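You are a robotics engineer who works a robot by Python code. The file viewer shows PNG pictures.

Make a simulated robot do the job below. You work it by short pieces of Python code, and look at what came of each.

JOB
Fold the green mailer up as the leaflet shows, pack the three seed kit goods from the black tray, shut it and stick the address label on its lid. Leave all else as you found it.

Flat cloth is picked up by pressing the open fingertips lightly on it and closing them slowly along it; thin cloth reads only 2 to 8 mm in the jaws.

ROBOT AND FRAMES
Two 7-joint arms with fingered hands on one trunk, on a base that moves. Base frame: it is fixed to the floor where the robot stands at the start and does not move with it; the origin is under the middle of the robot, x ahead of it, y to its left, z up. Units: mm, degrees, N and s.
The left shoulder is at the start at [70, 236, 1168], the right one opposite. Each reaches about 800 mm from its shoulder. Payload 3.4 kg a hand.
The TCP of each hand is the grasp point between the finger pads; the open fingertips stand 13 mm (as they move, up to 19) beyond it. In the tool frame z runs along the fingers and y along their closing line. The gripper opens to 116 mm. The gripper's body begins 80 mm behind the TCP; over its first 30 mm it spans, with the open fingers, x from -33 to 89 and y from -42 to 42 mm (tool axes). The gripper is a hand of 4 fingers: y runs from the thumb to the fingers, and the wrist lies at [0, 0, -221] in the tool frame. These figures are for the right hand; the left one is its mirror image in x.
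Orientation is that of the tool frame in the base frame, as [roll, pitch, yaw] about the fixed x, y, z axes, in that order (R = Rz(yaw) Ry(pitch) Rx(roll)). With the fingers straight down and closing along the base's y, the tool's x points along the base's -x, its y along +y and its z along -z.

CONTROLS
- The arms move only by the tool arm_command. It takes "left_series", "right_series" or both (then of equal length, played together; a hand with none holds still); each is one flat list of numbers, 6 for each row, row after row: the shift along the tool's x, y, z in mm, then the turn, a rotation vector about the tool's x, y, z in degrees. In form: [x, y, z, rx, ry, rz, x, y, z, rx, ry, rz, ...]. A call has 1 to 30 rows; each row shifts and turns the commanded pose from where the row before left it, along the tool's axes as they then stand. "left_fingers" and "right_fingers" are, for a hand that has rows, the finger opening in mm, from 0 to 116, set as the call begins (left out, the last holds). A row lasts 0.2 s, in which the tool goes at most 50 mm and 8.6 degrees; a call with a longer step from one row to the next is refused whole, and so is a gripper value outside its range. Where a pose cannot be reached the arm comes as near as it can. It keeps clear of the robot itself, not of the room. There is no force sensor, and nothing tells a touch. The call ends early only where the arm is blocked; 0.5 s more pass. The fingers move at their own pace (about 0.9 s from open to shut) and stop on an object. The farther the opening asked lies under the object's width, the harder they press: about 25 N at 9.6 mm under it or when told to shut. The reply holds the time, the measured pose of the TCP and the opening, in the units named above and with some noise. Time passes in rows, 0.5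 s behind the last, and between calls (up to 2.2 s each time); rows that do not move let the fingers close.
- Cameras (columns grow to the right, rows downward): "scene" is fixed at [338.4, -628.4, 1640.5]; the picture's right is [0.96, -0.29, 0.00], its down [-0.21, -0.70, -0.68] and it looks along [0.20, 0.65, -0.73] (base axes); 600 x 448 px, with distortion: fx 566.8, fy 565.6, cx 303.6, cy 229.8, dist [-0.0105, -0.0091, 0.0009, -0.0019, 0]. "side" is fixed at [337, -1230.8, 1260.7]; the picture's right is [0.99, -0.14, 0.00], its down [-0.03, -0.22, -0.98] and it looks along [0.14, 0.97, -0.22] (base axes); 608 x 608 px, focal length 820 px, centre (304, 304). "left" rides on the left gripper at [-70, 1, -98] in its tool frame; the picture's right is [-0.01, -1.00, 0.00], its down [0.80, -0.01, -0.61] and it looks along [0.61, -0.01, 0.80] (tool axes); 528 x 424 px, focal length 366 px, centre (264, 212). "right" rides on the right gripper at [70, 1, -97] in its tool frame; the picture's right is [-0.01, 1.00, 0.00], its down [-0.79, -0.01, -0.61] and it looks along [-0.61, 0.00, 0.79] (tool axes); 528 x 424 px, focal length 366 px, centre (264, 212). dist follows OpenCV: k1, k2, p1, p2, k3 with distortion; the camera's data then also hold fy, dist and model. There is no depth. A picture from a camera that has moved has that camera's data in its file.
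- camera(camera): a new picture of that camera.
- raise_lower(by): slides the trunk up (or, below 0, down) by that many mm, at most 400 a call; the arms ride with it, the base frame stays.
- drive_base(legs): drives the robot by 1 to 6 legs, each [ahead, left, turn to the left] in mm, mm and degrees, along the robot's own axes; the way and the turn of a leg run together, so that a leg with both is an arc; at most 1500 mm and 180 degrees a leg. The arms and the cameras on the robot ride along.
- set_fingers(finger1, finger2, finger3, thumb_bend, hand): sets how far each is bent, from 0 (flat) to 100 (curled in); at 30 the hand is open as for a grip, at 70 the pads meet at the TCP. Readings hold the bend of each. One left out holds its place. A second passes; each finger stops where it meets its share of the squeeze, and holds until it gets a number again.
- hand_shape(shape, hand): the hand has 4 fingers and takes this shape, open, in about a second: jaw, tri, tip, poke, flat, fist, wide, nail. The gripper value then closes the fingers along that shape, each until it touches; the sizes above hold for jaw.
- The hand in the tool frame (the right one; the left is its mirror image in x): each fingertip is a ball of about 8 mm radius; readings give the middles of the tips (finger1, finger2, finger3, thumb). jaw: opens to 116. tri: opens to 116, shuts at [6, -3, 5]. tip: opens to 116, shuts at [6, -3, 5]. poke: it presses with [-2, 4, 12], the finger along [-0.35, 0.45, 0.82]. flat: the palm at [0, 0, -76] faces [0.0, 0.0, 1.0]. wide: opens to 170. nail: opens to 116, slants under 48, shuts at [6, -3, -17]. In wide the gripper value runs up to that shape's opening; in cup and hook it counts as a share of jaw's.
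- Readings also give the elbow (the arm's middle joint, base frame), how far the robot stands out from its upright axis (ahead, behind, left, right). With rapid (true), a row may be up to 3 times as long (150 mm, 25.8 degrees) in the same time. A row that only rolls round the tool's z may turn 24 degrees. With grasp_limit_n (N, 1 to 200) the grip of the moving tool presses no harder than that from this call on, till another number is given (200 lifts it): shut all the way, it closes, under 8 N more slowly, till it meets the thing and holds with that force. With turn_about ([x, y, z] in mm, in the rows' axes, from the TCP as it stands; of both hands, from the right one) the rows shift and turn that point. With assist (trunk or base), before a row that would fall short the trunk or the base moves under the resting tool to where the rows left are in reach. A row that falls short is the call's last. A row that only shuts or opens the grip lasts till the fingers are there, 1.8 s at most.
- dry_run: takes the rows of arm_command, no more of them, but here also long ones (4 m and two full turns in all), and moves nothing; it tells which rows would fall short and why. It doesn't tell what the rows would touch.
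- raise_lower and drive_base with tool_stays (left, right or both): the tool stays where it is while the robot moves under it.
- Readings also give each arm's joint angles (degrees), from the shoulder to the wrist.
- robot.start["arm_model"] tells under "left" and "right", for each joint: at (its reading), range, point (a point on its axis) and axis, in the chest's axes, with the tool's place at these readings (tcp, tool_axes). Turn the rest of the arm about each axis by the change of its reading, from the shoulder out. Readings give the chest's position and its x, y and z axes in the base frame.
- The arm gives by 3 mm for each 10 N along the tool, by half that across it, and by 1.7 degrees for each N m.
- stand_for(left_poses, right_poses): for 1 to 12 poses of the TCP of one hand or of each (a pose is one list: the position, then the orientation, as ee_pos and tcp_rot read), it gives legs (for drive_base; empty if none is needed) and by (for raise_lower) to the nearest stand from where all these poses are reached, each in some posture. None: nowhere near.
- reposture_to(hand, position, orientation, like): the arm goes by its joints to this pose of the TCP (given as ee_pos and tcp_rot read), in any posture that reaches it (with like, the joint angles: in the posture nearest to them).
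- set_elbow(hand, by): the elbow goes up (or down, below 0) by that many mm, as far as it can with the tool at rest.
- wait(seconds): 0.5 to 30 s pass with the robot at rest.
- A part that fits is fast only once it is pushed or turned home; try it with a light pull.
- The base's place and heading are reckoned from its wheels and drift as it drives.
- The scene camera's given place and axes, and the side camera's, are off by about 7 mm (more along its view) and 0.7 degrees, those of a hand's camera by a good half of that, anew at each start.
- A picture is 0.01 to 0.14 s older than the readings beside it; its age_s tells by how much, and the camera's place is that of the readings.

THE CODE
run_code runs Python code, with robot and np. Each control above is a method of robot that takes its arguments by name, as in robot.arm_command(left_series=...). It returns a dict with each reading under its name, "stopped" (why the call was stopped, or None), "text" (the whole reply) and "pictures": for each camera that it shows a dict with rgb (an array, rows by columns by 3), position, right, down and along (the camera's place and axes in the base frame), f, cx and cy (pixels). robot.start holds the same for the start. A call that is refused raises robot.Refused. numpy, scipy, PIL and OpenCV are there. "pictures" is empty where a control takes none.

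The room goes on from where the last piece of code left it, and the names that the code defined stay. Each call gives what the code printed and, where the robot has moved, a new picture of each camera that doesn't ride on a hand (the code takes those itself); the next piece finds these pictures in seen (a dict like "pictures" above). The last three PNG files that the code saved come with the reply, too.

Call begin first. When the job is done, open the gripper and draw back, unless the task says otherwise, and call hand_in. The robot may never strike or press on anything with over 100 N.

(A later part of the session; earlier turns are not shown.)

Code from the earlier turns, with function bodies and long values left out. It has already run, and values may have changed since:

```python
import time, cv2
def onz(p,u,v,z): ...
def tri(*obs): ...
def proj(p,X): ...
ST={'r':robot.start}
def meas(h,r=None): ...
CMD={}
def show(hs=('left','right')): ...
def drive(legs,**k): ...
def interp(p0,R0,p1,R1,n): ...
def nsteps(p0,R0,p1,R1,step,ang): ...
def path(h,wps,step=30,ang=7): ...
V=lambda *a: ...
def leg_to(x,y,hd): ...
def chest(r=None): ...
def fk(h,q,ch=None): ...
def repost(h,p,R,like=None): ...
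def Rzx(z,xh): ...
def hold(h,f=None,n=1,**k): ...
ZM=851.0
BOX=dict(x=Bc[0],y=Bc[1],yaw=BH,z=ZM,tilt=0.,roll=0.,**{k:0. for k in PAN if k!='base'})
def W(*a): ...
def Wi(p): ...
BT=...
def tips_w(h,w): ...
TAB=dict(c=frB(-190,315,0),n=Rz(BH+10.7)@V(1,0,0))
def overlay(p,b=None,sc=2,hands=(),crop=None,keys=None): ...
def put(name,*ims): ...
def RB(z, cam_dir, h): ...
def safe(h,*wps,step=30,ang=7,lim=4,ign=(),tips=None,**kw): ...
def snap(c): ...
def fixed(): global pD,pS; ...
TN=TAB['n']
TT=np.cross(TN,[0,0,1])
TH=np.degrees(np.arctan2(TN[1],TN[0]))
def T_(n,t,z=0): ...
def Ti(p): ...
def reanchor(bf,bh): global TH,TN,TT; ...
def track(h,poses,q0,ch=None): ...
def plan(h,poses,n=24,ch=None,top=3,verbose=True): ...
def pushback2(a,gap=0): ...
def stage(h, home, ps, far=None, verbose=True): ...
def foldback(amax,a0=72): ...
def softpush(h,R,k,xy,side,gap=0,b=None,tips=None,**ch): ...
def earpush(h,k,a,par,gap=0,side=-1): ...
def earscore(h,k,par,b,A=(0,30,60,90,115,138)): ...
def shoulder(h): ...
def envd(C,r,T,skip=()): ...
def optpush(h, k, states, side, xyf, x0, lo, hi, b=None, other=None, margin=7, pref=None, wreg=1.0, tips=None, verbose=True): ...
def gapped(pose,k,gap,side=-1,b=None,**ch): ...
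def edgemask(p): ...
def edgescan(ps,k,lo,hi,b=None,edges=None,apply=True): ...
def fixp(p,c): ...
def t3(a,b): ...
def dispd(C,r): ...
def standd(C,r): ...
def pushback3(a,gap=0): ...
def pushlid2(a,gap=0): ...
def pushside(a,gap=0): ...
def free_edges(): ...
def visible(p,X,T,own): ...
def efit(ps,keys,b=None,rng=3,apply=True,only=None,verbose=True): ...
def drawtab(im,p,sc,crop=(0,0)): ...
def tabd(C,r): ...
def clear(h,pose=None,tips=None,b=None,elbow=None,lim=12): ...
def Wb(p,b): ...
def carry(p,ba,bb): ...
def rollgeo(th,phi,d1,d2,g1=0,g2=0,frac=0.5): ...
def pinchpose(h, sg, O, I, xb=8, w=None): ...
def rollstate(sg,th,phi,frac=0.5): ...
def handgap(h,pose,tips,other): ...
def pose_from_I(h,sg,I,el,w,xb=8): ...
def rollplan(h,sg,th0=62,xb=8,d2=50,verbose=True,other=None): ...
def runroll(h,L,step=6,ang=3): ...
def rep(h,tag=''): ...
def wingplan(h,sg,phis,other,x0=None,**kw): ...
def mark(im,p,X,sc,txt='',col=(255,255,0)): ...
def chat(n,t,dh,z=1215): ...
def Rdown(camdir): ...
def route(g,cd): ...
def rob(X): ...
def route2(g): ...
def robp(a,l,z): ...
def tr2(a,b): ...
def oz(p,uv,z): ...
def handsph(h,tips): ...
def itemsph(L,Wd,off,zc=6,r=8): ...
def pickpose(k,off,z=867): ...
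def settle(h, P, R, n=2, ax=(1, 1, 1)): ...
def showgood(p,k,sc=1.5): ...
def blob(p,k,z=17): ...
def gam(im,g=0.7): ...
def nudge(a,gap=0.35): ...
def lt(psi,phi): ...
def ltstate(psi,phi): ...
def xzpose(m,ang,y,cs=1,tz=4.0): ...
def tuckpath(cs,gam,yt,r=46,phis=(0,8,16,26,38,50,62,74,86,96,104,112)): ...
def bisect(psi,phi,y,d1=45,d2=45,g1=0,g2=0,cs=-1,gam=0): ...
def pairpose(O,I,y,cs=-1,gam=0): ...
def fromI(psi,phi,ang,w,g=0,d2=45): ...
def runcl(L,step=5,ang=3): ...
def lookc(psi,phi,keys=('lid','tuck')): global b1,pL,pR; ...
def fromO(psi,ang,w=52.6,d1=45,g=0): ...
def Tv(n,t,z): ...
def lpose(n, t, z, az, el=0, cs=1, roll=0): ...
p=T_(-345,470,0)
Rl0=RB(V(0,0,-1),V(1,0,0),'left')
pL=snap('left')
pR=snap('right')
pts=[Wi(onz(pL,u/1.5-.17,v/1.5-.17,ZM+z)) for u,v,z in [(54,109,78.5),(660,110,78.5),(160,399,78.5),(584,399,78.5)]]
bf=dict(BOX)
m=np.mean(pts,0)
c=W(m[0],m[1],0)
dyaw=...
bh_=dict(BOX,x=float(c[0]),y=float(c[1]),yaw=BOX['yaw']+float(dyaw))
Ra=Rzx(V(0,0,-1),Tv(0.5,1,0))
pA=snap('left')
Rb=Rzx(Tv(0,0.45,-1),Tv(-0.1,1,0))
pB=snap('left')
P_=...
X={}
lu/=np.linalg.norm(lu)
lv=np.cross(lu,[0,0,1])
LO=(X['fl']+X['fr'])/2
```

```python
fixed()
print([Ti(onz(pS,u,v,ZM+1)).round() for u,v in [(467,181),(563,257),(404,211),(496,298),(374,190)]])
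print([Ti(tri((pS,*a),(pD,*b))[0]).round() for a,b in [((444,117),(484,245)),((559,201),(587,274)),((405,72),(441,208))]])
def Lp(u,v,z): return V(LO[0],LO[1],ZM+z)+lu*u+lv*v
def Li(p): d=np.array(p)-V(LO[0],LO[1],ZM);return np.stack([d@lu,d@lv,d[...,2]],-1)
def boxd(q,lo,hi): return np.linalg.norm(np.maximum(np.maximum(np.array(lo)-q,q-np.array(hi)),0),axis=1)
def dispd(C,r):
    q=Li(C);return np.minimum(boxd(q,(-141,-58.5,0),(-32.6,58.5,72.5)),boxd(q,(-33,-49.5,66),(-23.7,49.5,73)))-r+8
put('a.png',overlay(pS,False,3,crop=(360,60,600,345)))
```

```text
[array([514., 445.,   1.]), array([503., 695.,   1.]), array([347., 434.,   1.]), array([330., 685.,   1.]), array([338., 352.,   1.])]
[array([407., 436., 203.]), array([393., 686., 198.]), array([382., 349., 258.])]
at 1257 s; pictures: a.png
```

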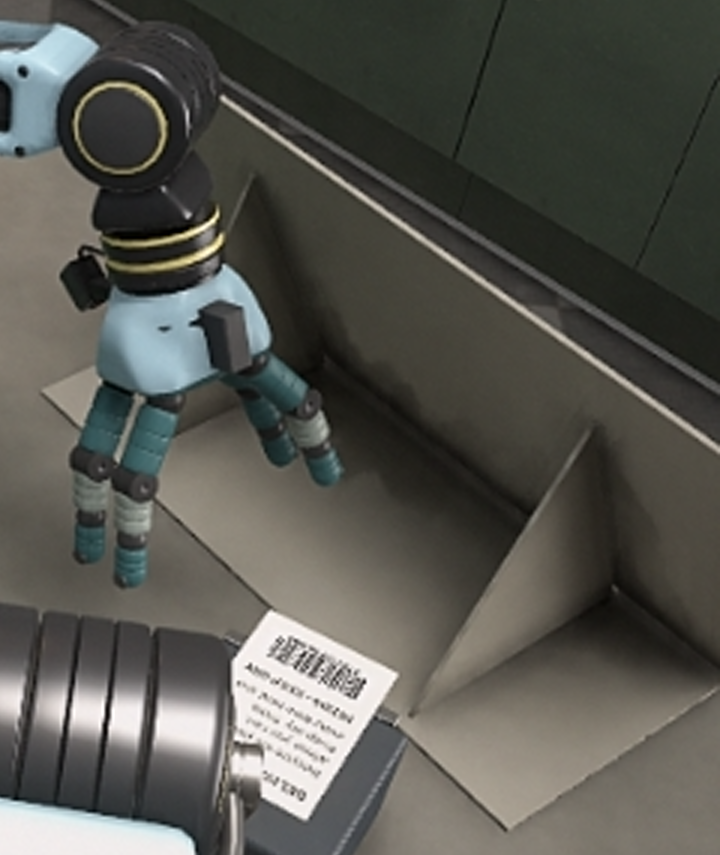

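```python
import inspect
pD,pS=fixed();pL=snap('left');pR=snap('right')
from PIL import Image
Image.fromarray(cv2.resize(pD['rgb'],None,fx=2,fy=2,interpolation=cv2.INTER_CUBIC)).save('a.png')
Image.fromarray(cv2.resize(pS['rgb'],None,fx=2,fy=2,interpolation=cv2.INTER_CUBIC)).save('b.png')
Image.fromarray(cv2.resize(pL['rgb'],None,fx=2,fy=2,interpolation=cv2.INTER_CUBIC)).save('c.png')
```

```text
at 1257 s; pictures: a.png, b.png, c.png
```

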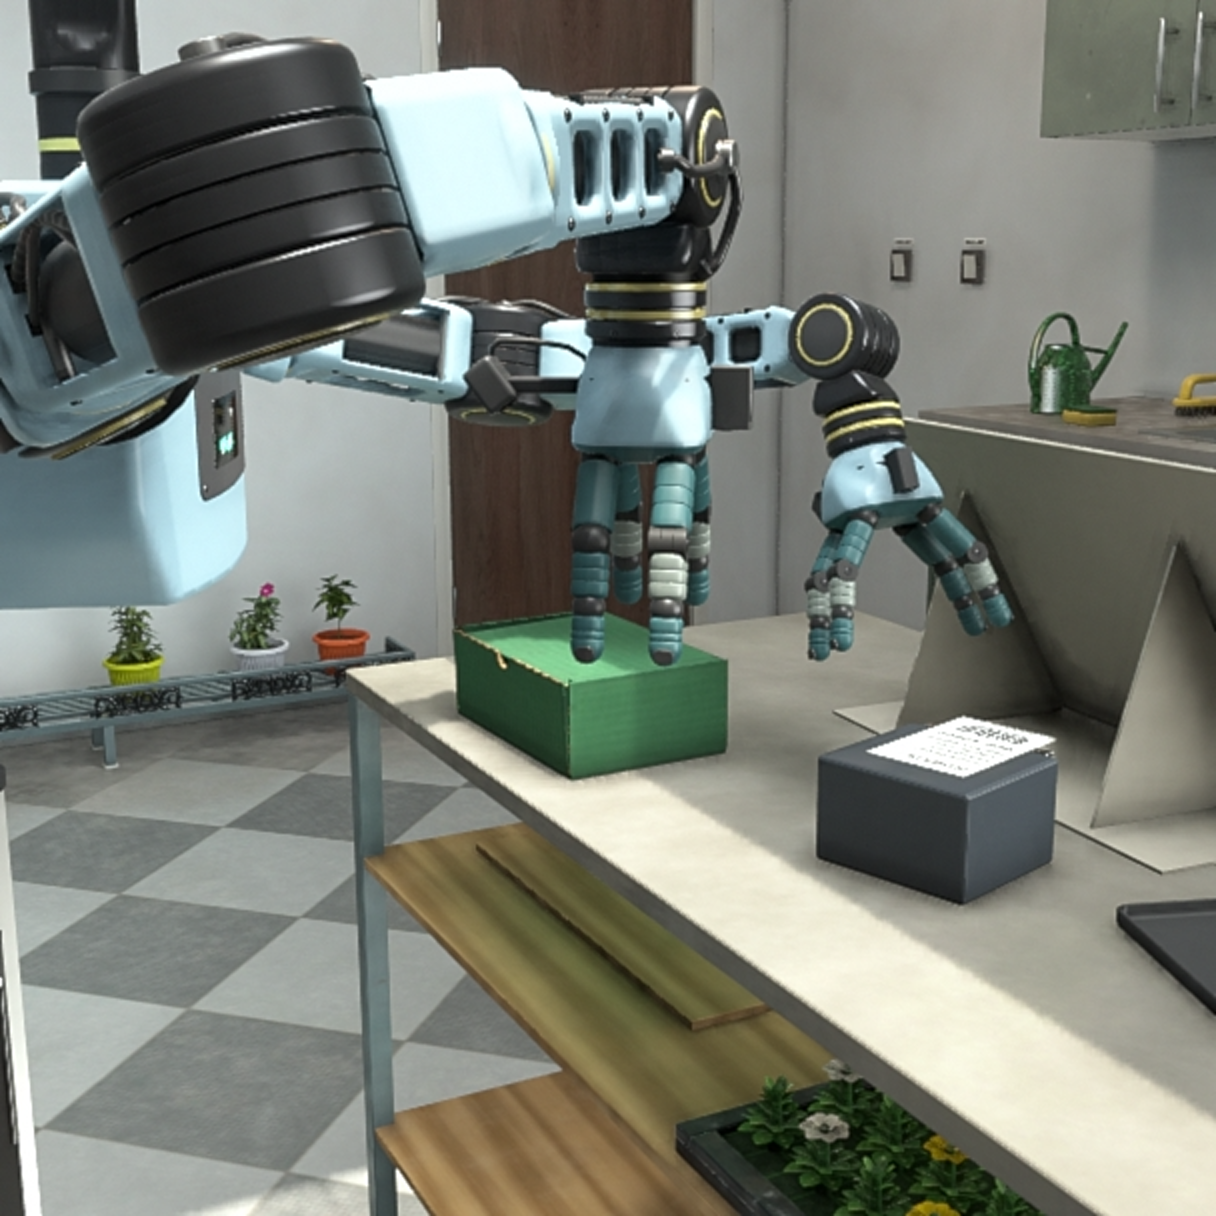

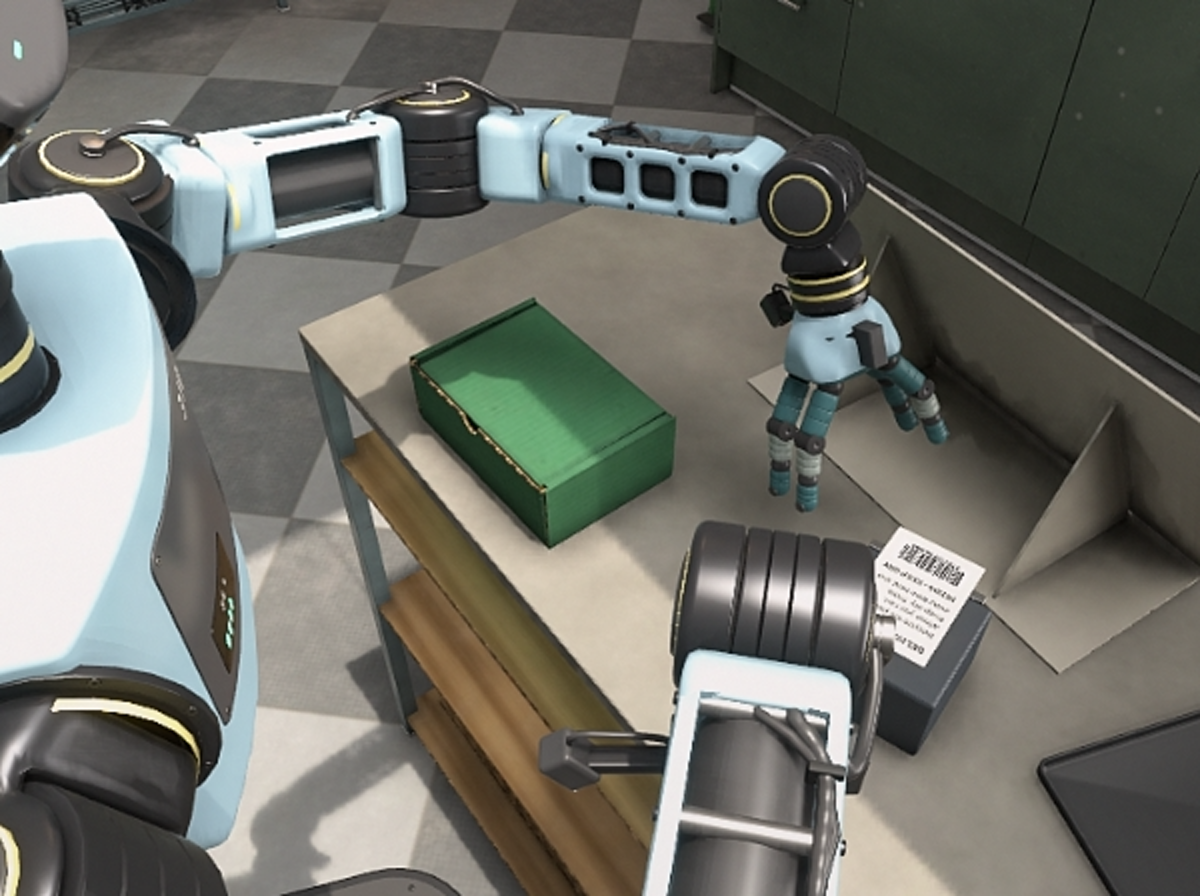

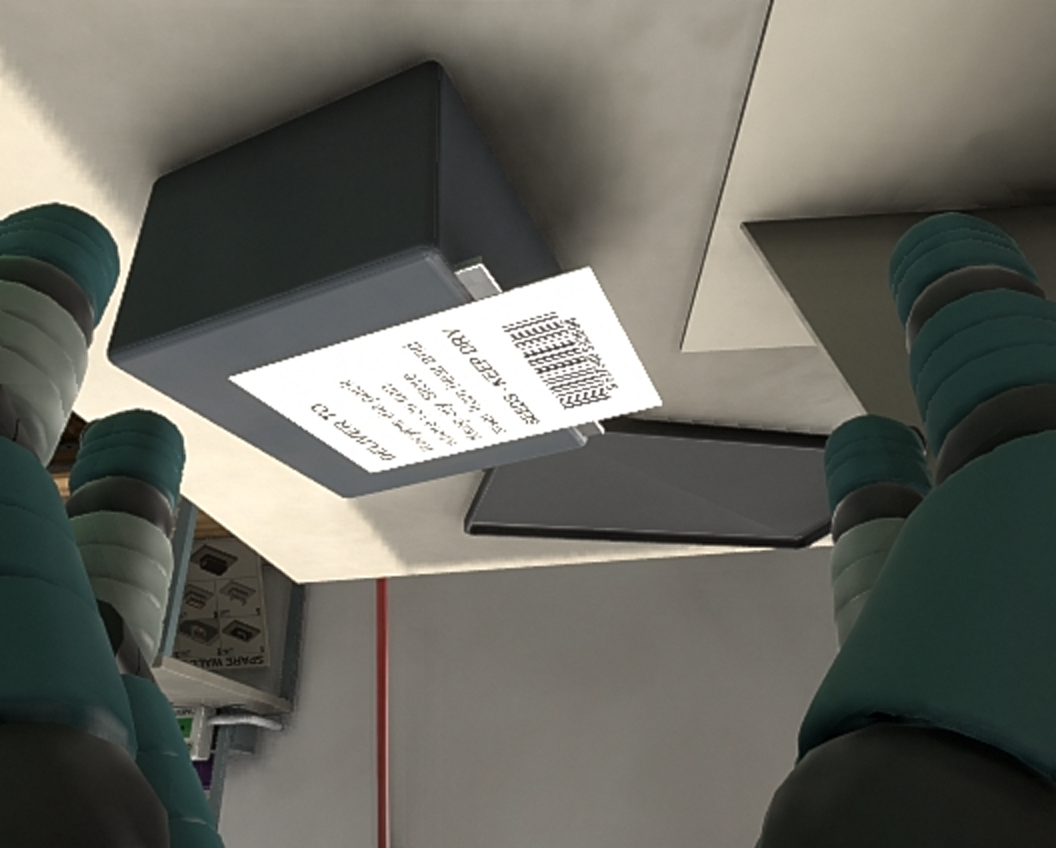

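```python
def tridist(P,A,B,C_):
    # distance from points to a triangle by sampling
    a=np.linspace(0,1,60);pts=np.array([A+(B-A)*i+(C_-A)*j for i in a for j in a if i+j<=1.0001])
    return pts
from scipy.spatial import cKDTree
SP=np.vstack([tridist(None,V(345,436,0),V(514,445,0),V(407,440,203)),tridist(None,V(328,688,0),V(503,695,0),V(393,690,198)),
  np.array([[np.interp(t,[445,695],[514,503])*(1-f)+np.interp(t,[350,770],[390,372])*f,t,258*f] for t in np.linspace(350,780,110) for f in np.linspace(0,1,70)]),
  np.array([[np.interp(t,[352,771],[338,311])+k,t,2] for t in np.linspace(352,771,90) for k in np.linspace(0,180,40)])])
STREE=cKDTree(SP)
def standd(C,r):
    d=C-V(TAB['c'][0],TAB['c'][1],ZM);q=np.stack([d@TN,d@TT,d[:,2]],-1)
    return STREE.query(q)[0]-r+8-2
print(BT)
for cs in(1,-1):
  for az in (0,5,10,-5):
    for el in (0,-5,-10):
        pose=lpose(285,660,74,az,el,cs)
        print(cs,az,el,clear('left',pose,tips_w('left',24),lim=60))
```

```text
[[  0.   92.  -11. ]
 [ 15.   80.   -2. ]
 [ 30.   66.    5. ]
 [ 40.   52.    5.3]
 [ 49.   38.    5. ]
 [ 60.   23.    5. ]
 [ 70.    8.    5. ]
 [ 80.   -8.5  -7. ]
 [ 90.  -18.  -24. ]
 [100.  -21.5 -41. ]]
1 0 0 {'back': (43.2, 'wrist-'), 'lid': (46.4, 'wrist+'), 'beP': (43.2, 'wrist-'), 'sideP': (42.4, 'wrist-'), 'spP': (46.3, 'wrist+'), 'inP': (48.4, 'wrist+'), 'wingP': (47.4, 'wrist-'), 'disp': (8.4, 'tip1'), 'stand': (19.7, 'prox0'), 'table': (20.0, 'prox0')}
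1 0 -5 {'back': (44.6, 'wrist-'), 'lid': (47.7, 'wrist-'), 'beP': (44.9, 'wrist-'), 'sideP': (43.8, 'wrist-'), 'spP': (47.5, 'wrist-'), 'inP': (49.6, 'wrist+'), 'wingP': (48.6, 'wrist-'), 'disp': (9.0, 'tip1'), 'stand': (22.8, 'prox0'), 'table': (23.5, 'prox0')}
1 0 -10 {'back': (49.9, 'wrist-'), 'lid': (53.1, 'wrist-'), 'beP': (50.6, 'wrist-'), 'sideP': (49.2, 'wrist-'), 'spP': (52.7, 'wrist-'), 'inP': (54.9, 'wrist+'), 'wingP': (54.0, 'wrist-'), 'disp': (9.5, 'tip1'), 'stand': (26.3, 'prox0'), 'table': (27.3, 'prox0')}
1 5 0 {'base': (53.8, 'wrist+'), 'back': (25.6, 'wrist-'), 'lid': (29.5, 'wrist+'), 'beP': (25.6, 'wrist-'), 'sideP': (24.6, 'wrist-'), 'spP': (28.4, 'wrist+'), 'inP': (30.9, 'wrist+'), 'wingP': (30.4, 'wrist-'), 'disp': (8.4, 'tip1'), 'stand': (21.6, 'prox0'), 'table': (20.0, 'prox0')}
1 5 -5 {'back': (27.3, 'wrist-'), 'lid': (31.2, 'wrist-'), 'beP': (27.7, 'wrist-'), 'sideP': (26.4, 'wrist-'), 'spP': (30.0, 'wrist-'), 'inP': (32.5, 'wrist+'), 'wingP': (32.0, 'wrist-'), 'disp': (9.1, 'tip1'), 'stand': (24.8, 'prox0'), 'table': (23.3, 'prox1')}
1 5 -10 {'back': (33.9, 'wrist-'), 'lid': (37.7, 'wrist-'), 'beP': (34.7, 'wrist-'), 'sideP': (33.0, 'wrist-'), 'spP': (36.3, 'wrist-'), 'inP': (38.9, 'wrist+'), 'wingP': (38.5, 'wrist-'), 'disp': (9.7, 'tip1'), 'stand': (28.2, 'prox0'), 'table': (27.0, 'prox1')}
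1 10 0 {'base': (42.5, 'wrist+'), 'back': (10.0, 'wrist-'), 'lid': (15.0, 'wrist+'), 'beP': (10.0, 'wrist-'), 'sideP': (8.6, 'wrist-'), 'spP': (12.2, 'wrist+'), 'inP': (15.4, 'wrist+'), 'wingP': (15.8, 'wrist-'), 'disp': (8.5, 'tip1'), 'stand': (23.9, 'prox0'), 'table': (20.0, 'prox0')}
1 10 -5 {'base': (58.0, 'wrist+'), 'back': (12.2, 'wrist-'), 'lid': (17.0, 'wrist-'), 'beP': (12.7, 'wrist-'), 'sideP': (10.9, 'wrist-'), 'spP': (14.2, 'wrist-'), 'inP': (17.4, 'wrist+'), 'wingP': (17.8, 'wrist-'), 'disp': (9.3, 'tip1'), 'stand': (27.0, 'prox0'), 'table': (23.2, 'prox1')}
1 10 -10 {'back': (20.3, 'wrist-'), 'lid': (24.9, 'wrist-'), 'beP': (21.2, 'wrist-'), 'sideP': (19.1, 'wrist-'), 'spP': (22.0, 'wrist-'), 'inP': (25.2, 'wrist+'), 'wingP': (25.6, 'wrist-'), 'disp': (10.0, 'tip1'), 'stand': (30.4, 'prox0'), 'table': (26.7, 'prox1')}
1 -5 0 {'disp': (8.5, 'tip1'), 'stand': (3.7, 'wrist'), 'table': (20.0, 'prox0')}
1 -5 -5 {'disp': (9.0, 'tip1'), 'stand': (9.4, 'wrist'), 'table': (23.3, 'prox0')}
1 -5 -10 {'disp': (9.4, 'tip1'), 'stand': (15.3, 'wrist'), 'table': (27.0, 'prox0')}
-1 0 0 {'back': (43.2, 'wrist-'), 'lid': (46.4, 'wrist+'), 'beP': (43.2, 'wrist-'), 'sideP': (42.4, 'wrist-'), 'spP': (46.3, 'wrist+'), 'inP': (48.4, 'wrist+'), 'wingP': (47.4, 'wrist-'), 'disp': (8.4, 'tip3'), 'stand': (19.7, 'prox2'), 'table': (20.0, 'prox2')}
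-1 0 -5 {'back': (44.6, 'wrist-'), 'lid': (47.7, 'wrist-'), 'beP': (44.9, 'wrist-'), 'sideP': (43.8, 'wrist-'), 'spP': (47.5, 'wrist-'), 'inP': (49.6, 'wrist+'), 'wingP': (48.6, 'wrist-'), 'disp': (9.0, 'tip3'), 'stand': (22.8, 'prox2'), 'table': (23.5, 'prox2')}
-1 0 -10 {'back': (49.9, 'wrist-'), 'lid': (53.1, 'wrist-'), 'beP': (50.6, 'wrist-'), 'sideP': (49.2, 'wrist-'), 'spP': (52.7, 'wrist-'), 'inP': (54.9, 'wrist+'), 'wingP': (54.0, 'wrist-'), 'disp': (9.5, 'tip3'), 'stand': (26.3, 'prox2'), 'table': (27.3, 'prox2')}
-1 5 0 {'base': (53.8, 'wrist+'), 'back': (25.6, 'wrist-'), 'lid': (29.5, 'wrist+'), 'beP': (25.6, 'wrist-'), 'sideP': (24.6, 'wrist-'), 'spP': (28.4, 'wrist+'), 'inP': (30.9, 'wrist+'), 'wingP': (30.4, 'wrist-'), 'disp': (8.4, 'tip3'), 'stand': (21.6, 'prox2'), 'table': (20.0, 'prox2')}
-1 5 -5 {'back': (27.3, 'wrist-'), 'lid': (31.2, 'wrist-'), 'beP': (27.7, 'wrist-'), 'sideP': (26.4, 'wrist-'), 'spP': (30.0, 'wrist-'), 'inP': (32.5, 'wrist+'), 'wingP': (32.0, 'wrist-'), 'disp': (9.1, 'tip3'), 'stand': (24.8, 'prox2'), 'table': (23.3, 'prox3')}
-1 5 -10 {'back': (33.9, 'wrist-'), 'lid': (37.7, 'wrist-'), 'beP': (34.7, 'wrist-'), 'sideP': (33.0, 'wrist-'), 'spP': (36.3, 'wrist-'), 'inP': (38.9, 'wrist+'), 'wingP': (38.5, 'wrist-'), 'disp': (9.7, 'tip3'), 'stand': (28.2, 'prox2'), 'table': (27.0, 'prox3')}
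-1 10 0 {'base': (42.5, 'wrist+'), 'back': (10.0, 'wrist-'), 'lid': (15.0, 'wrist+'), 'beP': (10.0, 'wrist-'), 'sideP': (8.6, 'wrist-'), 'spP': (12.2, 'wrist+'), 'inP': (15.4, 'wrist+'), 'wingP': (15.8, 'wrist-'), 'disp': (8.5, 'tip3'), 'stand': (23.9, 'prox2'), 'table': (20.0, 'prox2')}
-1 10 -5 {'base': (58.0, 'wrist+'), 'back': (12.2, 'wrist-'), 'lid': (17.0, 'wrist-'), 'beP': (12.7, 'wrist-'), 'sideP': (10.9, 'wrist-'), 'spP': (14.2, 'wrist-'), 'inP': (17.4, 'wrist+'), 'wingP': (17.8, 'wrist-'), 'disp': (9.3, 'tip3'), 'stand': (27.0, 'prox2'), 'table': (23.2, 'prox3')}
-1 10 -10 {'back': (20.3, 'wrist-'), 'lid': (24.9, 'wrist-'), 'beP': (21.2, 'wrist-'), 'sideP': (19.1, 'wrist-'), 'spP': (22.0, 'wrist-'), 'inP': (25.2, 'wrist+'), 'wingP': (25.6, 'wrist-'), 'disp': (10.0, 'tip3'), 'stand': (30.4, 'prox2'), 'table': (26.7, 'prox3')}
-1 -5 0 {'disp': (8.5, 'tip3'), 'stand': (3.7, 'wrist'), 'table': (20.0, 'prox2')}
-1 -5 -5 {'disp': (9.0, 'tip3'), 'stand': (9.4, 'wrist'), 'table': (23.3, 'prox2')}
-1 -5 -10 {'disp': (9.4, 'tip3'), 'stand': (15.3, 'wrist'), 'table': (27.0, 'prox2')}
at 1257 s; pictures: none, as the robot has not moved
```

```python
print('TH',TH,'lu heading',np.degrees(np.arctan2(lu[1],lu[0])),'BOX',BOX)
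print('shoulders',Ti(shoulder('left')),Ti(shoulder('right')))
def pinchpose(u,v,z,az,el,roll=0):
    R=lpose(0,0,0,az,el,1,roll)[1]
    return (Lp(u,v,z)-R@V(19,0,4),R)
def seqp(wps,step=25,ang=6):
    out=[wps[0]]
    for a,b in zip(wps[:-1],wps[1:]): out+=interp(a[0],a[1],b[0],b[1],nsteps(a[0],a[1],b[0],b[1],step,ang))
    return out
cp,cA=chest()
for dz in (0,-40,-70,-110):
  for el in(-8,-14):
    G=pinchpose(-11,0,74,2,el)
    print(dz,el,Ti(G[0]).round(1))
    wps=[lpose(150,400,260,2,el),lpose(250,585,200,2,el),lpose(265,585,85,2,el),G,(G[0]+V(0,0,60),G[1]),lpose(200,500,200,-13,el),lpose(180,322,140,-13.5,el)]
    plan('left',seqp(wps),ch=(cp+V(0,0,dz),cA),top=2)
```

```text
TH 16.575900066566053 lu heading 34.23953908622592 BOX {'x': 492.5356947383019, 'y': 107.36888586073908, 'yaw': -161.4937720435951, 'z': 851.0, 'tilt': 0.0, 'roll': 0.0, 'front': 88.5, 'back': 89.5, 'lid': 91.8, 'tuck': 89, 'feP': 90, 'beP': 90, 'sideP': 90, 'spP': 90, 'inP': 90, 'wingP': 89, 'feM': 90, 'beM': 90, 'sideM': 90, 'spM': 90, 'inM': 90, 'wingM': 89.6}
shoulders [-196.4  271.9  371.7] [-360.6  714.5  371.6]
0 -8 [285.  655.7  74.6]
left     20 26 [  40.   97.  -58.  115.    4.   47. -109.] [  35.   74.  -58.   73.  -13.   83. -112.] [ 202. -294.  390.] [ 149. -253.  299.]
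left     20 26 [  80.   96.  -96.  115.   -3.   47. -103.] [  65.   76.  -97.   73.   -1.   82. -119.] [ 208. -297.  369.] [ 134. -249.  329.]
0 -14 [285.  655.8  75.1]
left     28 33 [ 63.  97. -76. 117. -10.  46. -94.] [  52.   78.  -77.   77.  -13.   79. -110.] [ 208. -297.  380.] [ 147. -258.  325.]
left     28 33 [ 42.  98. -57. 117.  -6.  45. -98.] [  34.   76.  -55.   77.  -18.   80. -107.] [ 205. -295.  393.] [ 154. -259.  308.]
-40 -8 [285.  655.7  74.6]
left     27 33 [ 87.  98. -95. 117.  -8.  48. -93.] [  71.   80.  -98.   78.   -3.   82. -114.] [ 215. -300.  330.] [ 145. -260.  304.]
left     27 33 [  45.  100.  -56.  117.    2.   47. -101.] [  36.   78.  -55.   78.  -12.   82. -107.] [ 211. -297.  359.] [ 156. -263.  277.]
-40 -14 [285.  655.8  75.1]
left     29 35 [ 47. 100. -54. 118.  -8.  47. -90.] [  35.   80.  -51.   82.  -18.   80. -102.] [ 212. -298.  360.] [ 160. -268.  285.]
left     29 37 [ 91.  98. -94. 118. -18.  48. -82.] [  74.   82.  -96.   82.   -9.   78. -107.] [ 214. -300.  330.] [ 151. -265.  310.]
-70 -8 [285.  655.7  74.6]
left     27 34 [ 92.  98. -94. 117. -11.  48. -85.] [  76.   83.  -97.   82.   -4.   81. -109.] [ 217. -301.  299.] [ 153. -267.  282.]
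left     27 33 [ 48. 101. -54. 117.   0.  48. -94.] [  36.   81.  -52.   82.  -11.   82. -104.] [ 216. -299.  333.] [ 161. -269.  259.]
-70 -14 [285.  655.8  75.1]
left     29 35 [ 51. 100. -52. 118. -10.  48. -83.] [ 36.  83. -49.  84. -17.  80. -98.] [ 215. -299.  332.] [ 164. -272.  267.]
left     28 36 [ 96.  98. -93. 118. -20.  50. -75.] [  78.   84.  -95.   84.  -11.   79. -103.] [ 214. -300.  299.] [ 159. -271.  287.]
-110 -8 [285.  655.7  74.6]
left     27 34 [ 99.  98. -93. 117. -14.  50. -76.] [  81.   85.  -96.   85.   -5.   81. -103.] [ 216. -300.  259.] [ 162. -273.  251.]
left     27 33 [ 52. 101. -51. 117.  -3.  49. -85.] [ 37.  84. -48.  85. -11.  82. -99.] [ 219. -299.  294.] [ 166. -275.  233.]
-110 -14 [285.  655.8  75.1]
left     29 35 [ 84.  97. -75. 117. -20.  52. -69.] [ 67.  86. -77.  87. -13.  80. -95.] [ 212. -299.  270.] [ 167. -276.  250.]
left     28 35 [102.  97. -92. 117. -23.  52. -66.] [ 83.  86. -94.  87. -12.  80. -96.] [ 210. -298.  260.] [ 166. -276.  254.]
at 1257 s; pictures: none, as the robot has not moved
```

```python
EL=-12;AZ=2
hold('left',30,1)
safe('left',(T_(200,560,220),None),(T_(90,470,280),None),lim=15)
show(['left'])
P,R=lpose(120,470,280,AZ,EL)
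o=plan('left',[(P,R)]*2,top=4)
```

```text
left pos [ 517.4  -58.9 1131. ] rot [-177.1  -23.9  -80.3] err [2.1 0.4 0. ] ang 0.2 w 28.7 J [  79.   62.  -56.  124.  102.  -89. -104.] elb [ 344.  270. 1214.]
left     30 35 [ 60.  92. -71. 126. -14.  31. -88.] [ 60.  92. -71. 126. -14.  31. -88.] [ 187. -289.  375.] [ 187. -289.  375.]
left     30 35 [ 42.  92. -52. 126. -13.  31. -89.] [ 42.  92. -52. 126. -13.  31. -89.] [ 187. -288.  377.] [ 187. -288.  377.]
left     30 35 [ 84.  91. -94. 126. -16.  32. -86.] [ 84.  91. -94. 126. -16.  32. -86.] [ 187. -289.  372.] [ 187. -289.  372.]
left     29 35 [  2.  96. -14. 126.  -2.  31. -98.] [  2.  96. -14. 126.  -2.  31. -98.] [ 183. -285.  401.] [ 183. -285.  401.]
at 1262 s; pictures: scene, side
```

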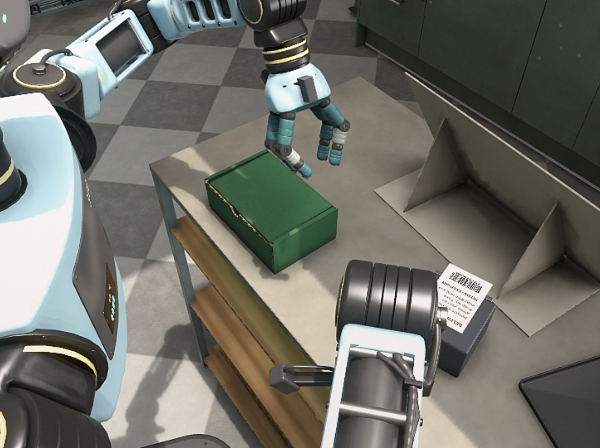

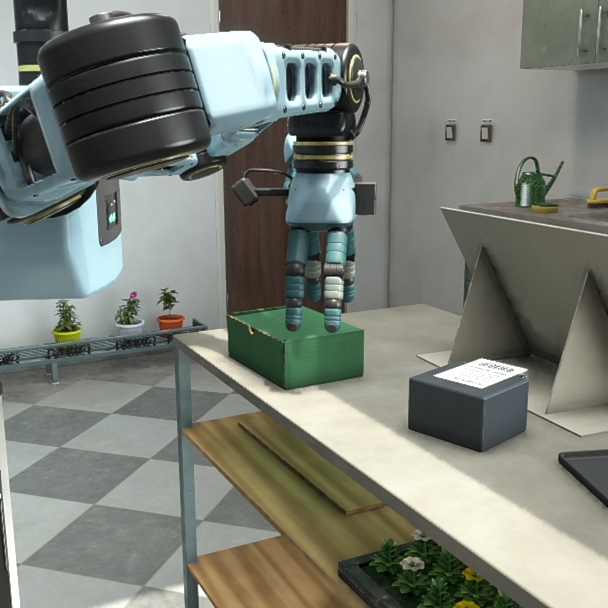

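```python
q0=np.array(ST['r']['left_joint angles']);q1=o[0][2]
for f in np.linspace(0,1,9):
    Pq,Rq,pts,_=fk('left',q0+(q1-q0)*f)
    print(round(f,2),Ti(Pq).round(),clear('left',(Pq,Rq),elbow=pts[3],lim=70))
repost('left',P,R,like=q1);show(['left'])
```

```text
0.0 [ 89. 468. 282.] {}
0.12 [157. 484. 285.] {}
0.25 [214. 487. 303.] {}
0.38 [252. 484. 329.] {}
0.5 [264. 481. 355.] {}
0.62 [251. 483. 369.] {}
0.75 [219. 487. 362.] {}
0.88 [172. 486. 332.] {}
1.0 [120. 470. 280.] {}
left pos [ 545.2  -48.  1130.8] rot [-101.7    0.4 -161.5] err [0. 0. 0.] ang 0.0 w 28.8 J [ 65.  92. -75. 126. -14.  32. -87.] elb [ 220.  321. 1221.]
at 1265 s; pictures: scene, side
```

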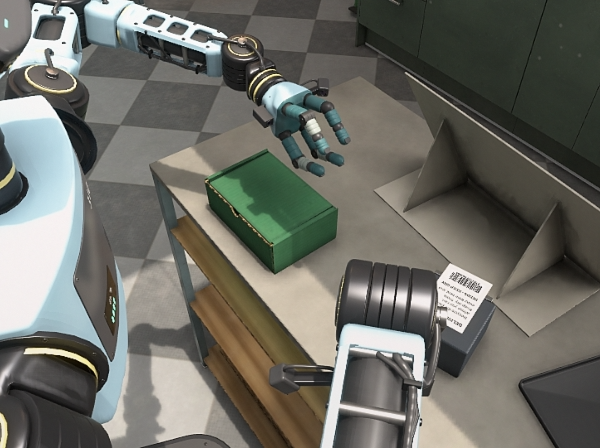

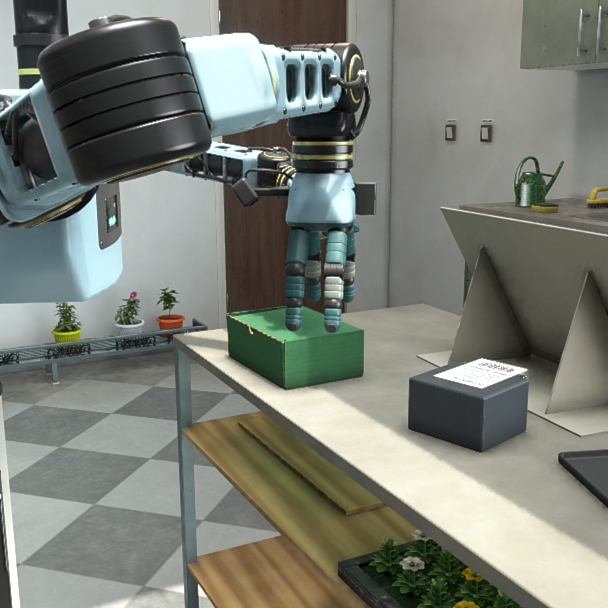

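```python
def chk(h,*wps,lim=25,tips=None):
    ps=path(h,wps,10,3);mg,Q,E=track(h,ps,ST['r'][h+'_joint angles']);w={}
    for i,(p,e) in enumerate(zip(ps,E)):
        for k,v in clear(h,p,tips,elbow=e,lim=lim).items():
            if k not in w or v[0]<w[k][0]: w[k]=v+(i,)
    print('margin',round(mg,1),'n',len(ps),w);return w
G=pinchpose(-11,0,74,AZ,EL);RG=G[1]
wps=[(T_(225,575,220),RG),(T_(255,590,130),RG),(T_(268,592,92),RG)]
chk('left',*wps,(T_(284,597,80),RG),G)
safe('left',*wps,lim=12,step=20);show(['left'])
pL=snap('left');put('a.png',overlay(pL,False,2))
```

```text
margin 31.1 n 41 {'disp': (12.5, 'tip1', 40)}
left pos [ 722.5 -127.2  942.6] rot [-102.1    0.5 -161.4] err [ 1.8 -1.8 -0.4] ang 0.2 w 28.8 J [  50.   38.  -66.   63.  -28.   44. -100.] elb [ 376.  182. 1083.]
at 1269 s; pictures: scene, side, a.png
```

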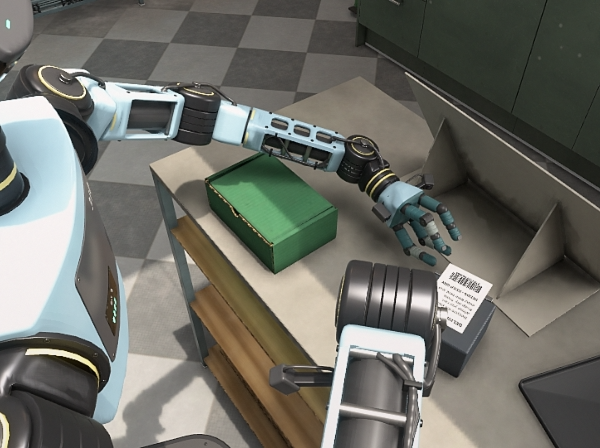

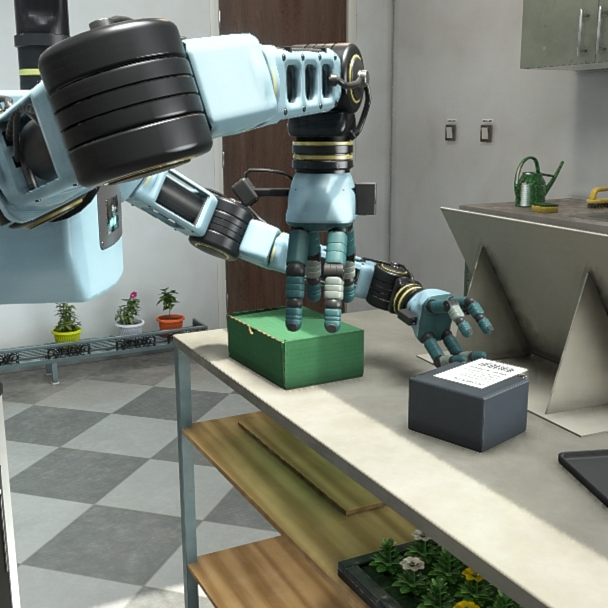

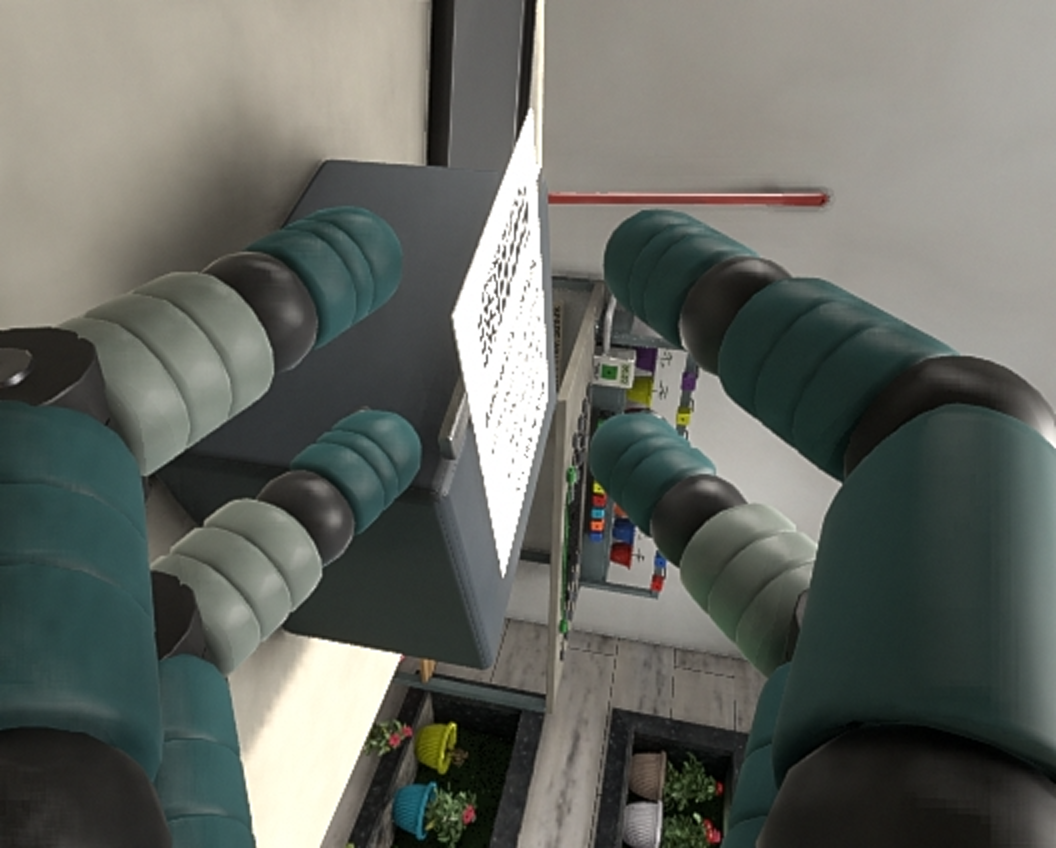

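```python
def ovl(p,sc=2,crop=None,lab=None,hands=('left',)):
    im=overlay(p,False,sc)
    px=lambda X:(proj(p,np.array(X))+0.5)*sc-0.5
    Ls=[lab] if lab is not None else [[Lp(0,-37.7,73.8),Lp(0,37.7,73.8),Lp(-114,37.7,73.8),Lp(-114,-37.7,73.8)],[Lp(-23.7,-49,72.5),Lp(-23.7,49,72.5),Lp(-32,49,72.5),Lp(-32,-49,72.5)]]
    for P in Ls: cv2.polylines(im,[(px(P)*16).astype(np.int32)],True,(255,40,40),1,cv2.LINE_AA,4)
    for h in hands:
        P,R=meas(h)
        for t in ST['r'][h+'_fingertips']:
            c=P+R@V(*t);dep=(c-p['position'])@p['along']
            if dep>20: cv2.circle(im,tuple(px([c])[0].astype(int).tolist()),int(8*p['f']/dep*sc),(255,255,0),1,cv2.LINE_AA)
    if crop: im=im[int(crop[1]*sc):int(crop[3]*sc),int(crop[0]*sc):int(crop[2]*sc)]
    return im
def ltips():
    P,R=meas('left');return np.array([Li(P+R@V(*t)) for t in ST['r']['left_fingertips']]).round(1)
pL0=pL;i0=ovl(pL)
safe('left',(T_(283,603,77),RG),lim=10,step=10);settle('left',T_(283,603,77),RG)
print(ltips());pL=snap('left');put('a.png',i0);put('b.png',ovl(pL))
fixed();put('c.png',ovl(pD,4,(390,290,560,420)),ovl(pS,4,(380,190,530,330)))
```

```text
[[ 41.  -44.9  52.8]
 [  3.6 -55.8  52.6]
 [  1.  -45.   97.9]
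 [ 36.6 -35.2  98.4]]
at 1271 s; pictures: scene, side, a.png, b.png, c.png
```

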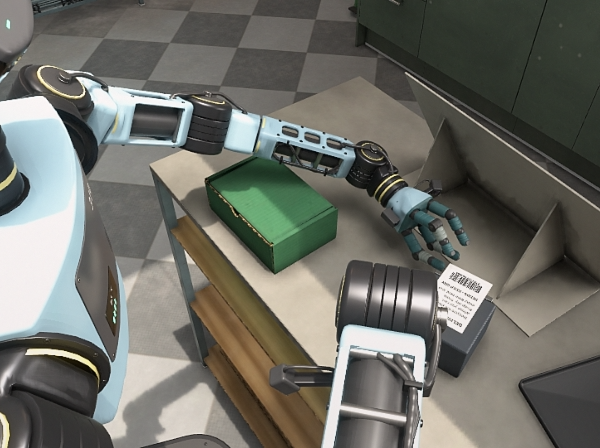

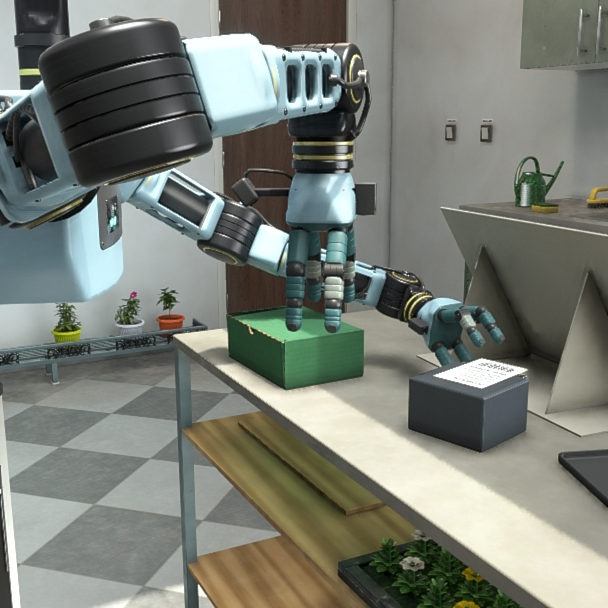

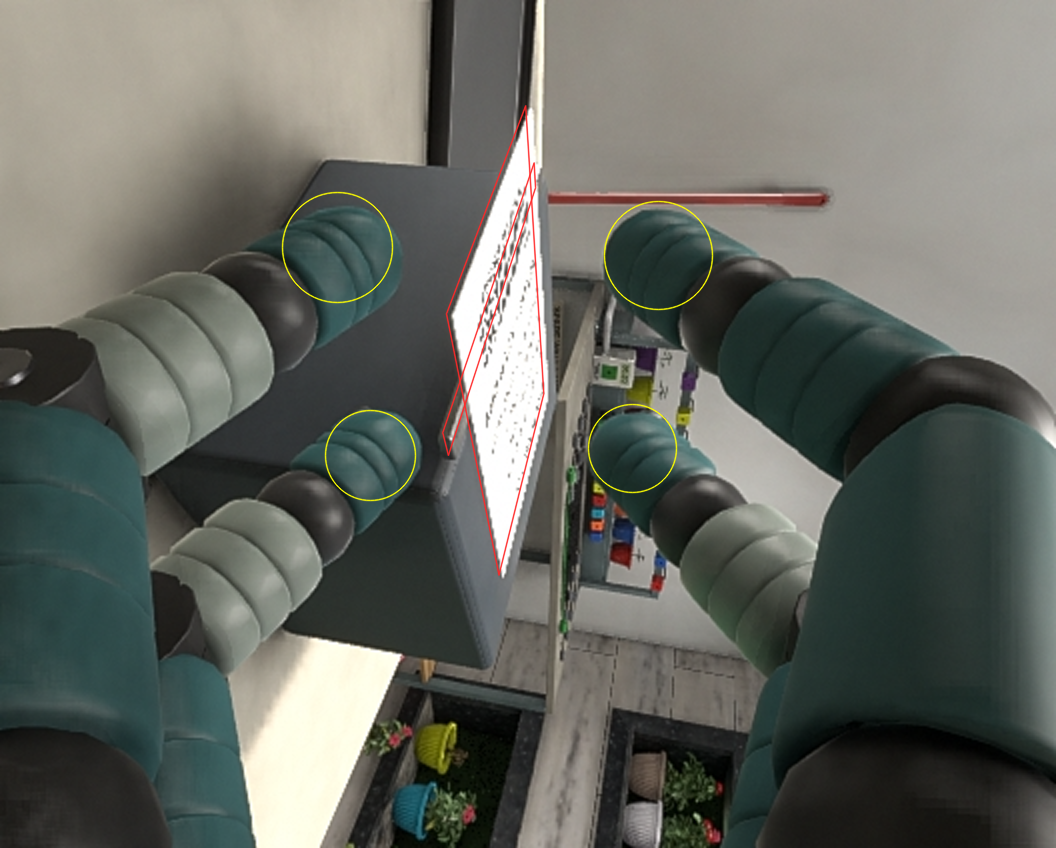

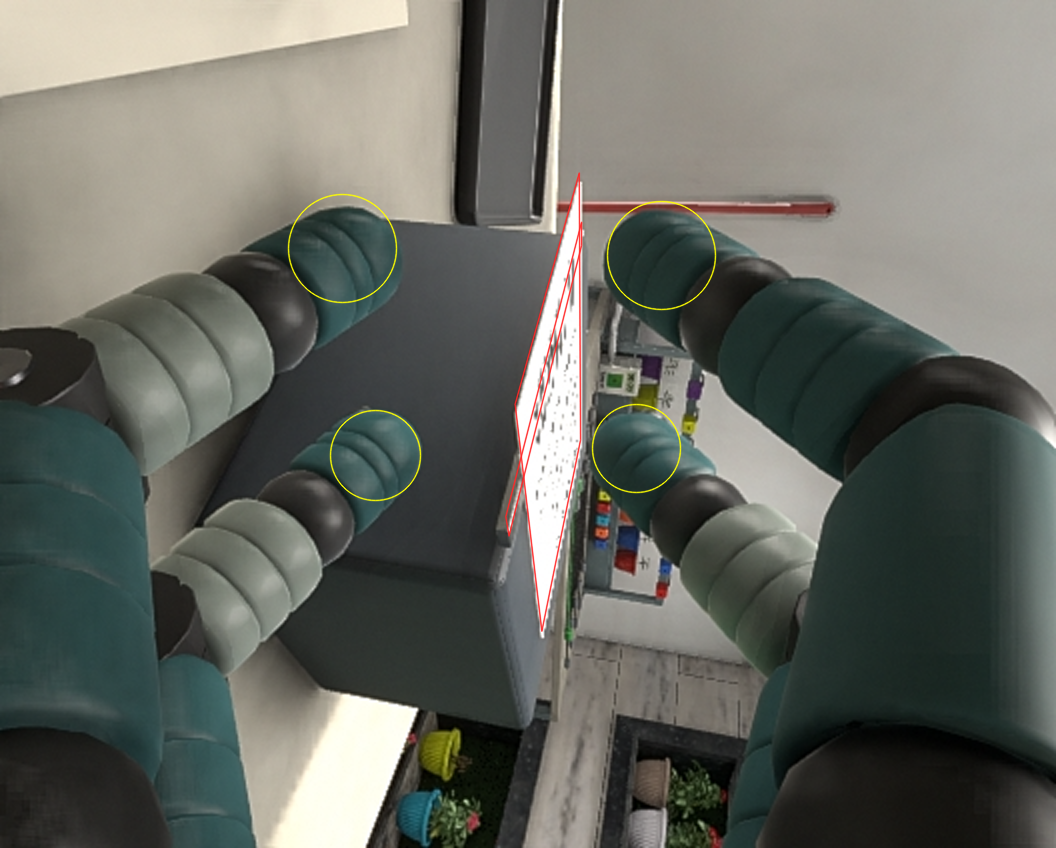

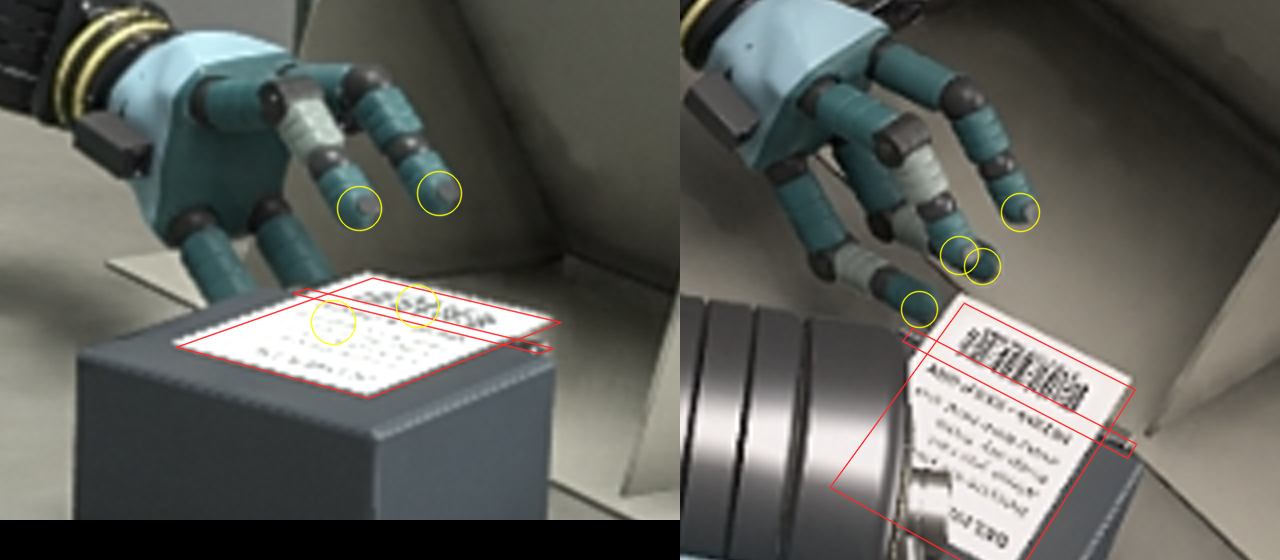

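```python
EL=-6
G=pinchpose(-12,0,73.8,AZ,EL);RG=G[1]
w=chk('left',(T_(283,603,75),RG),G,lim=30)
safe('left',(T_(283,603,75),RG),lim=10,step=10,ang=3);settle('left',T_(283,603,75),RG);print(ltips())
mid=(G[0]-Tv(0,22,0),RG)
safe('left',mid,lim=6,step=8);settle('left',*mid);print(ltips())
pL=snap('left');put('a.png',ovl(pL));fixed();put('c.png',ovl(pD,4,(340,250,560,420)),ovl(pS,4,(340,150,530,330)))
```

```text
margin 23.7 n 9 {'back': (5.4, 'fore-', 2), 'lid': (5.4, 'fore-', 2), 'disp': (11.8, 'tip1', 8), 'stand': (23.2, 'prox0', 8), 'table': (21.7, 'prox1', 8), 'wingP': (6.7, 'fore-', 8), 'beP': (8.6, 'fore+', 8), 'sideP': (7.3, 'fore+', 8), 'spP': (8.1, 'fore-', 8), 'inP': (8.1, 'fore-', 8)}
[[ 42.  -42.4  49.7]
 [  4.6 -53.4  49.4]
 [  3.3 -46.9  95.6]
 [ 38.8 -37.1  96.1]]
[[ 33.1 -13.2  49.5]
 [ -4.3 -24.1  49.2]
 [ -5.6 -17.6  95.4]
 [ 29.9  -7.8  95.9]]
at 1276 s; pictures: scene, side, a.png, c.png
```

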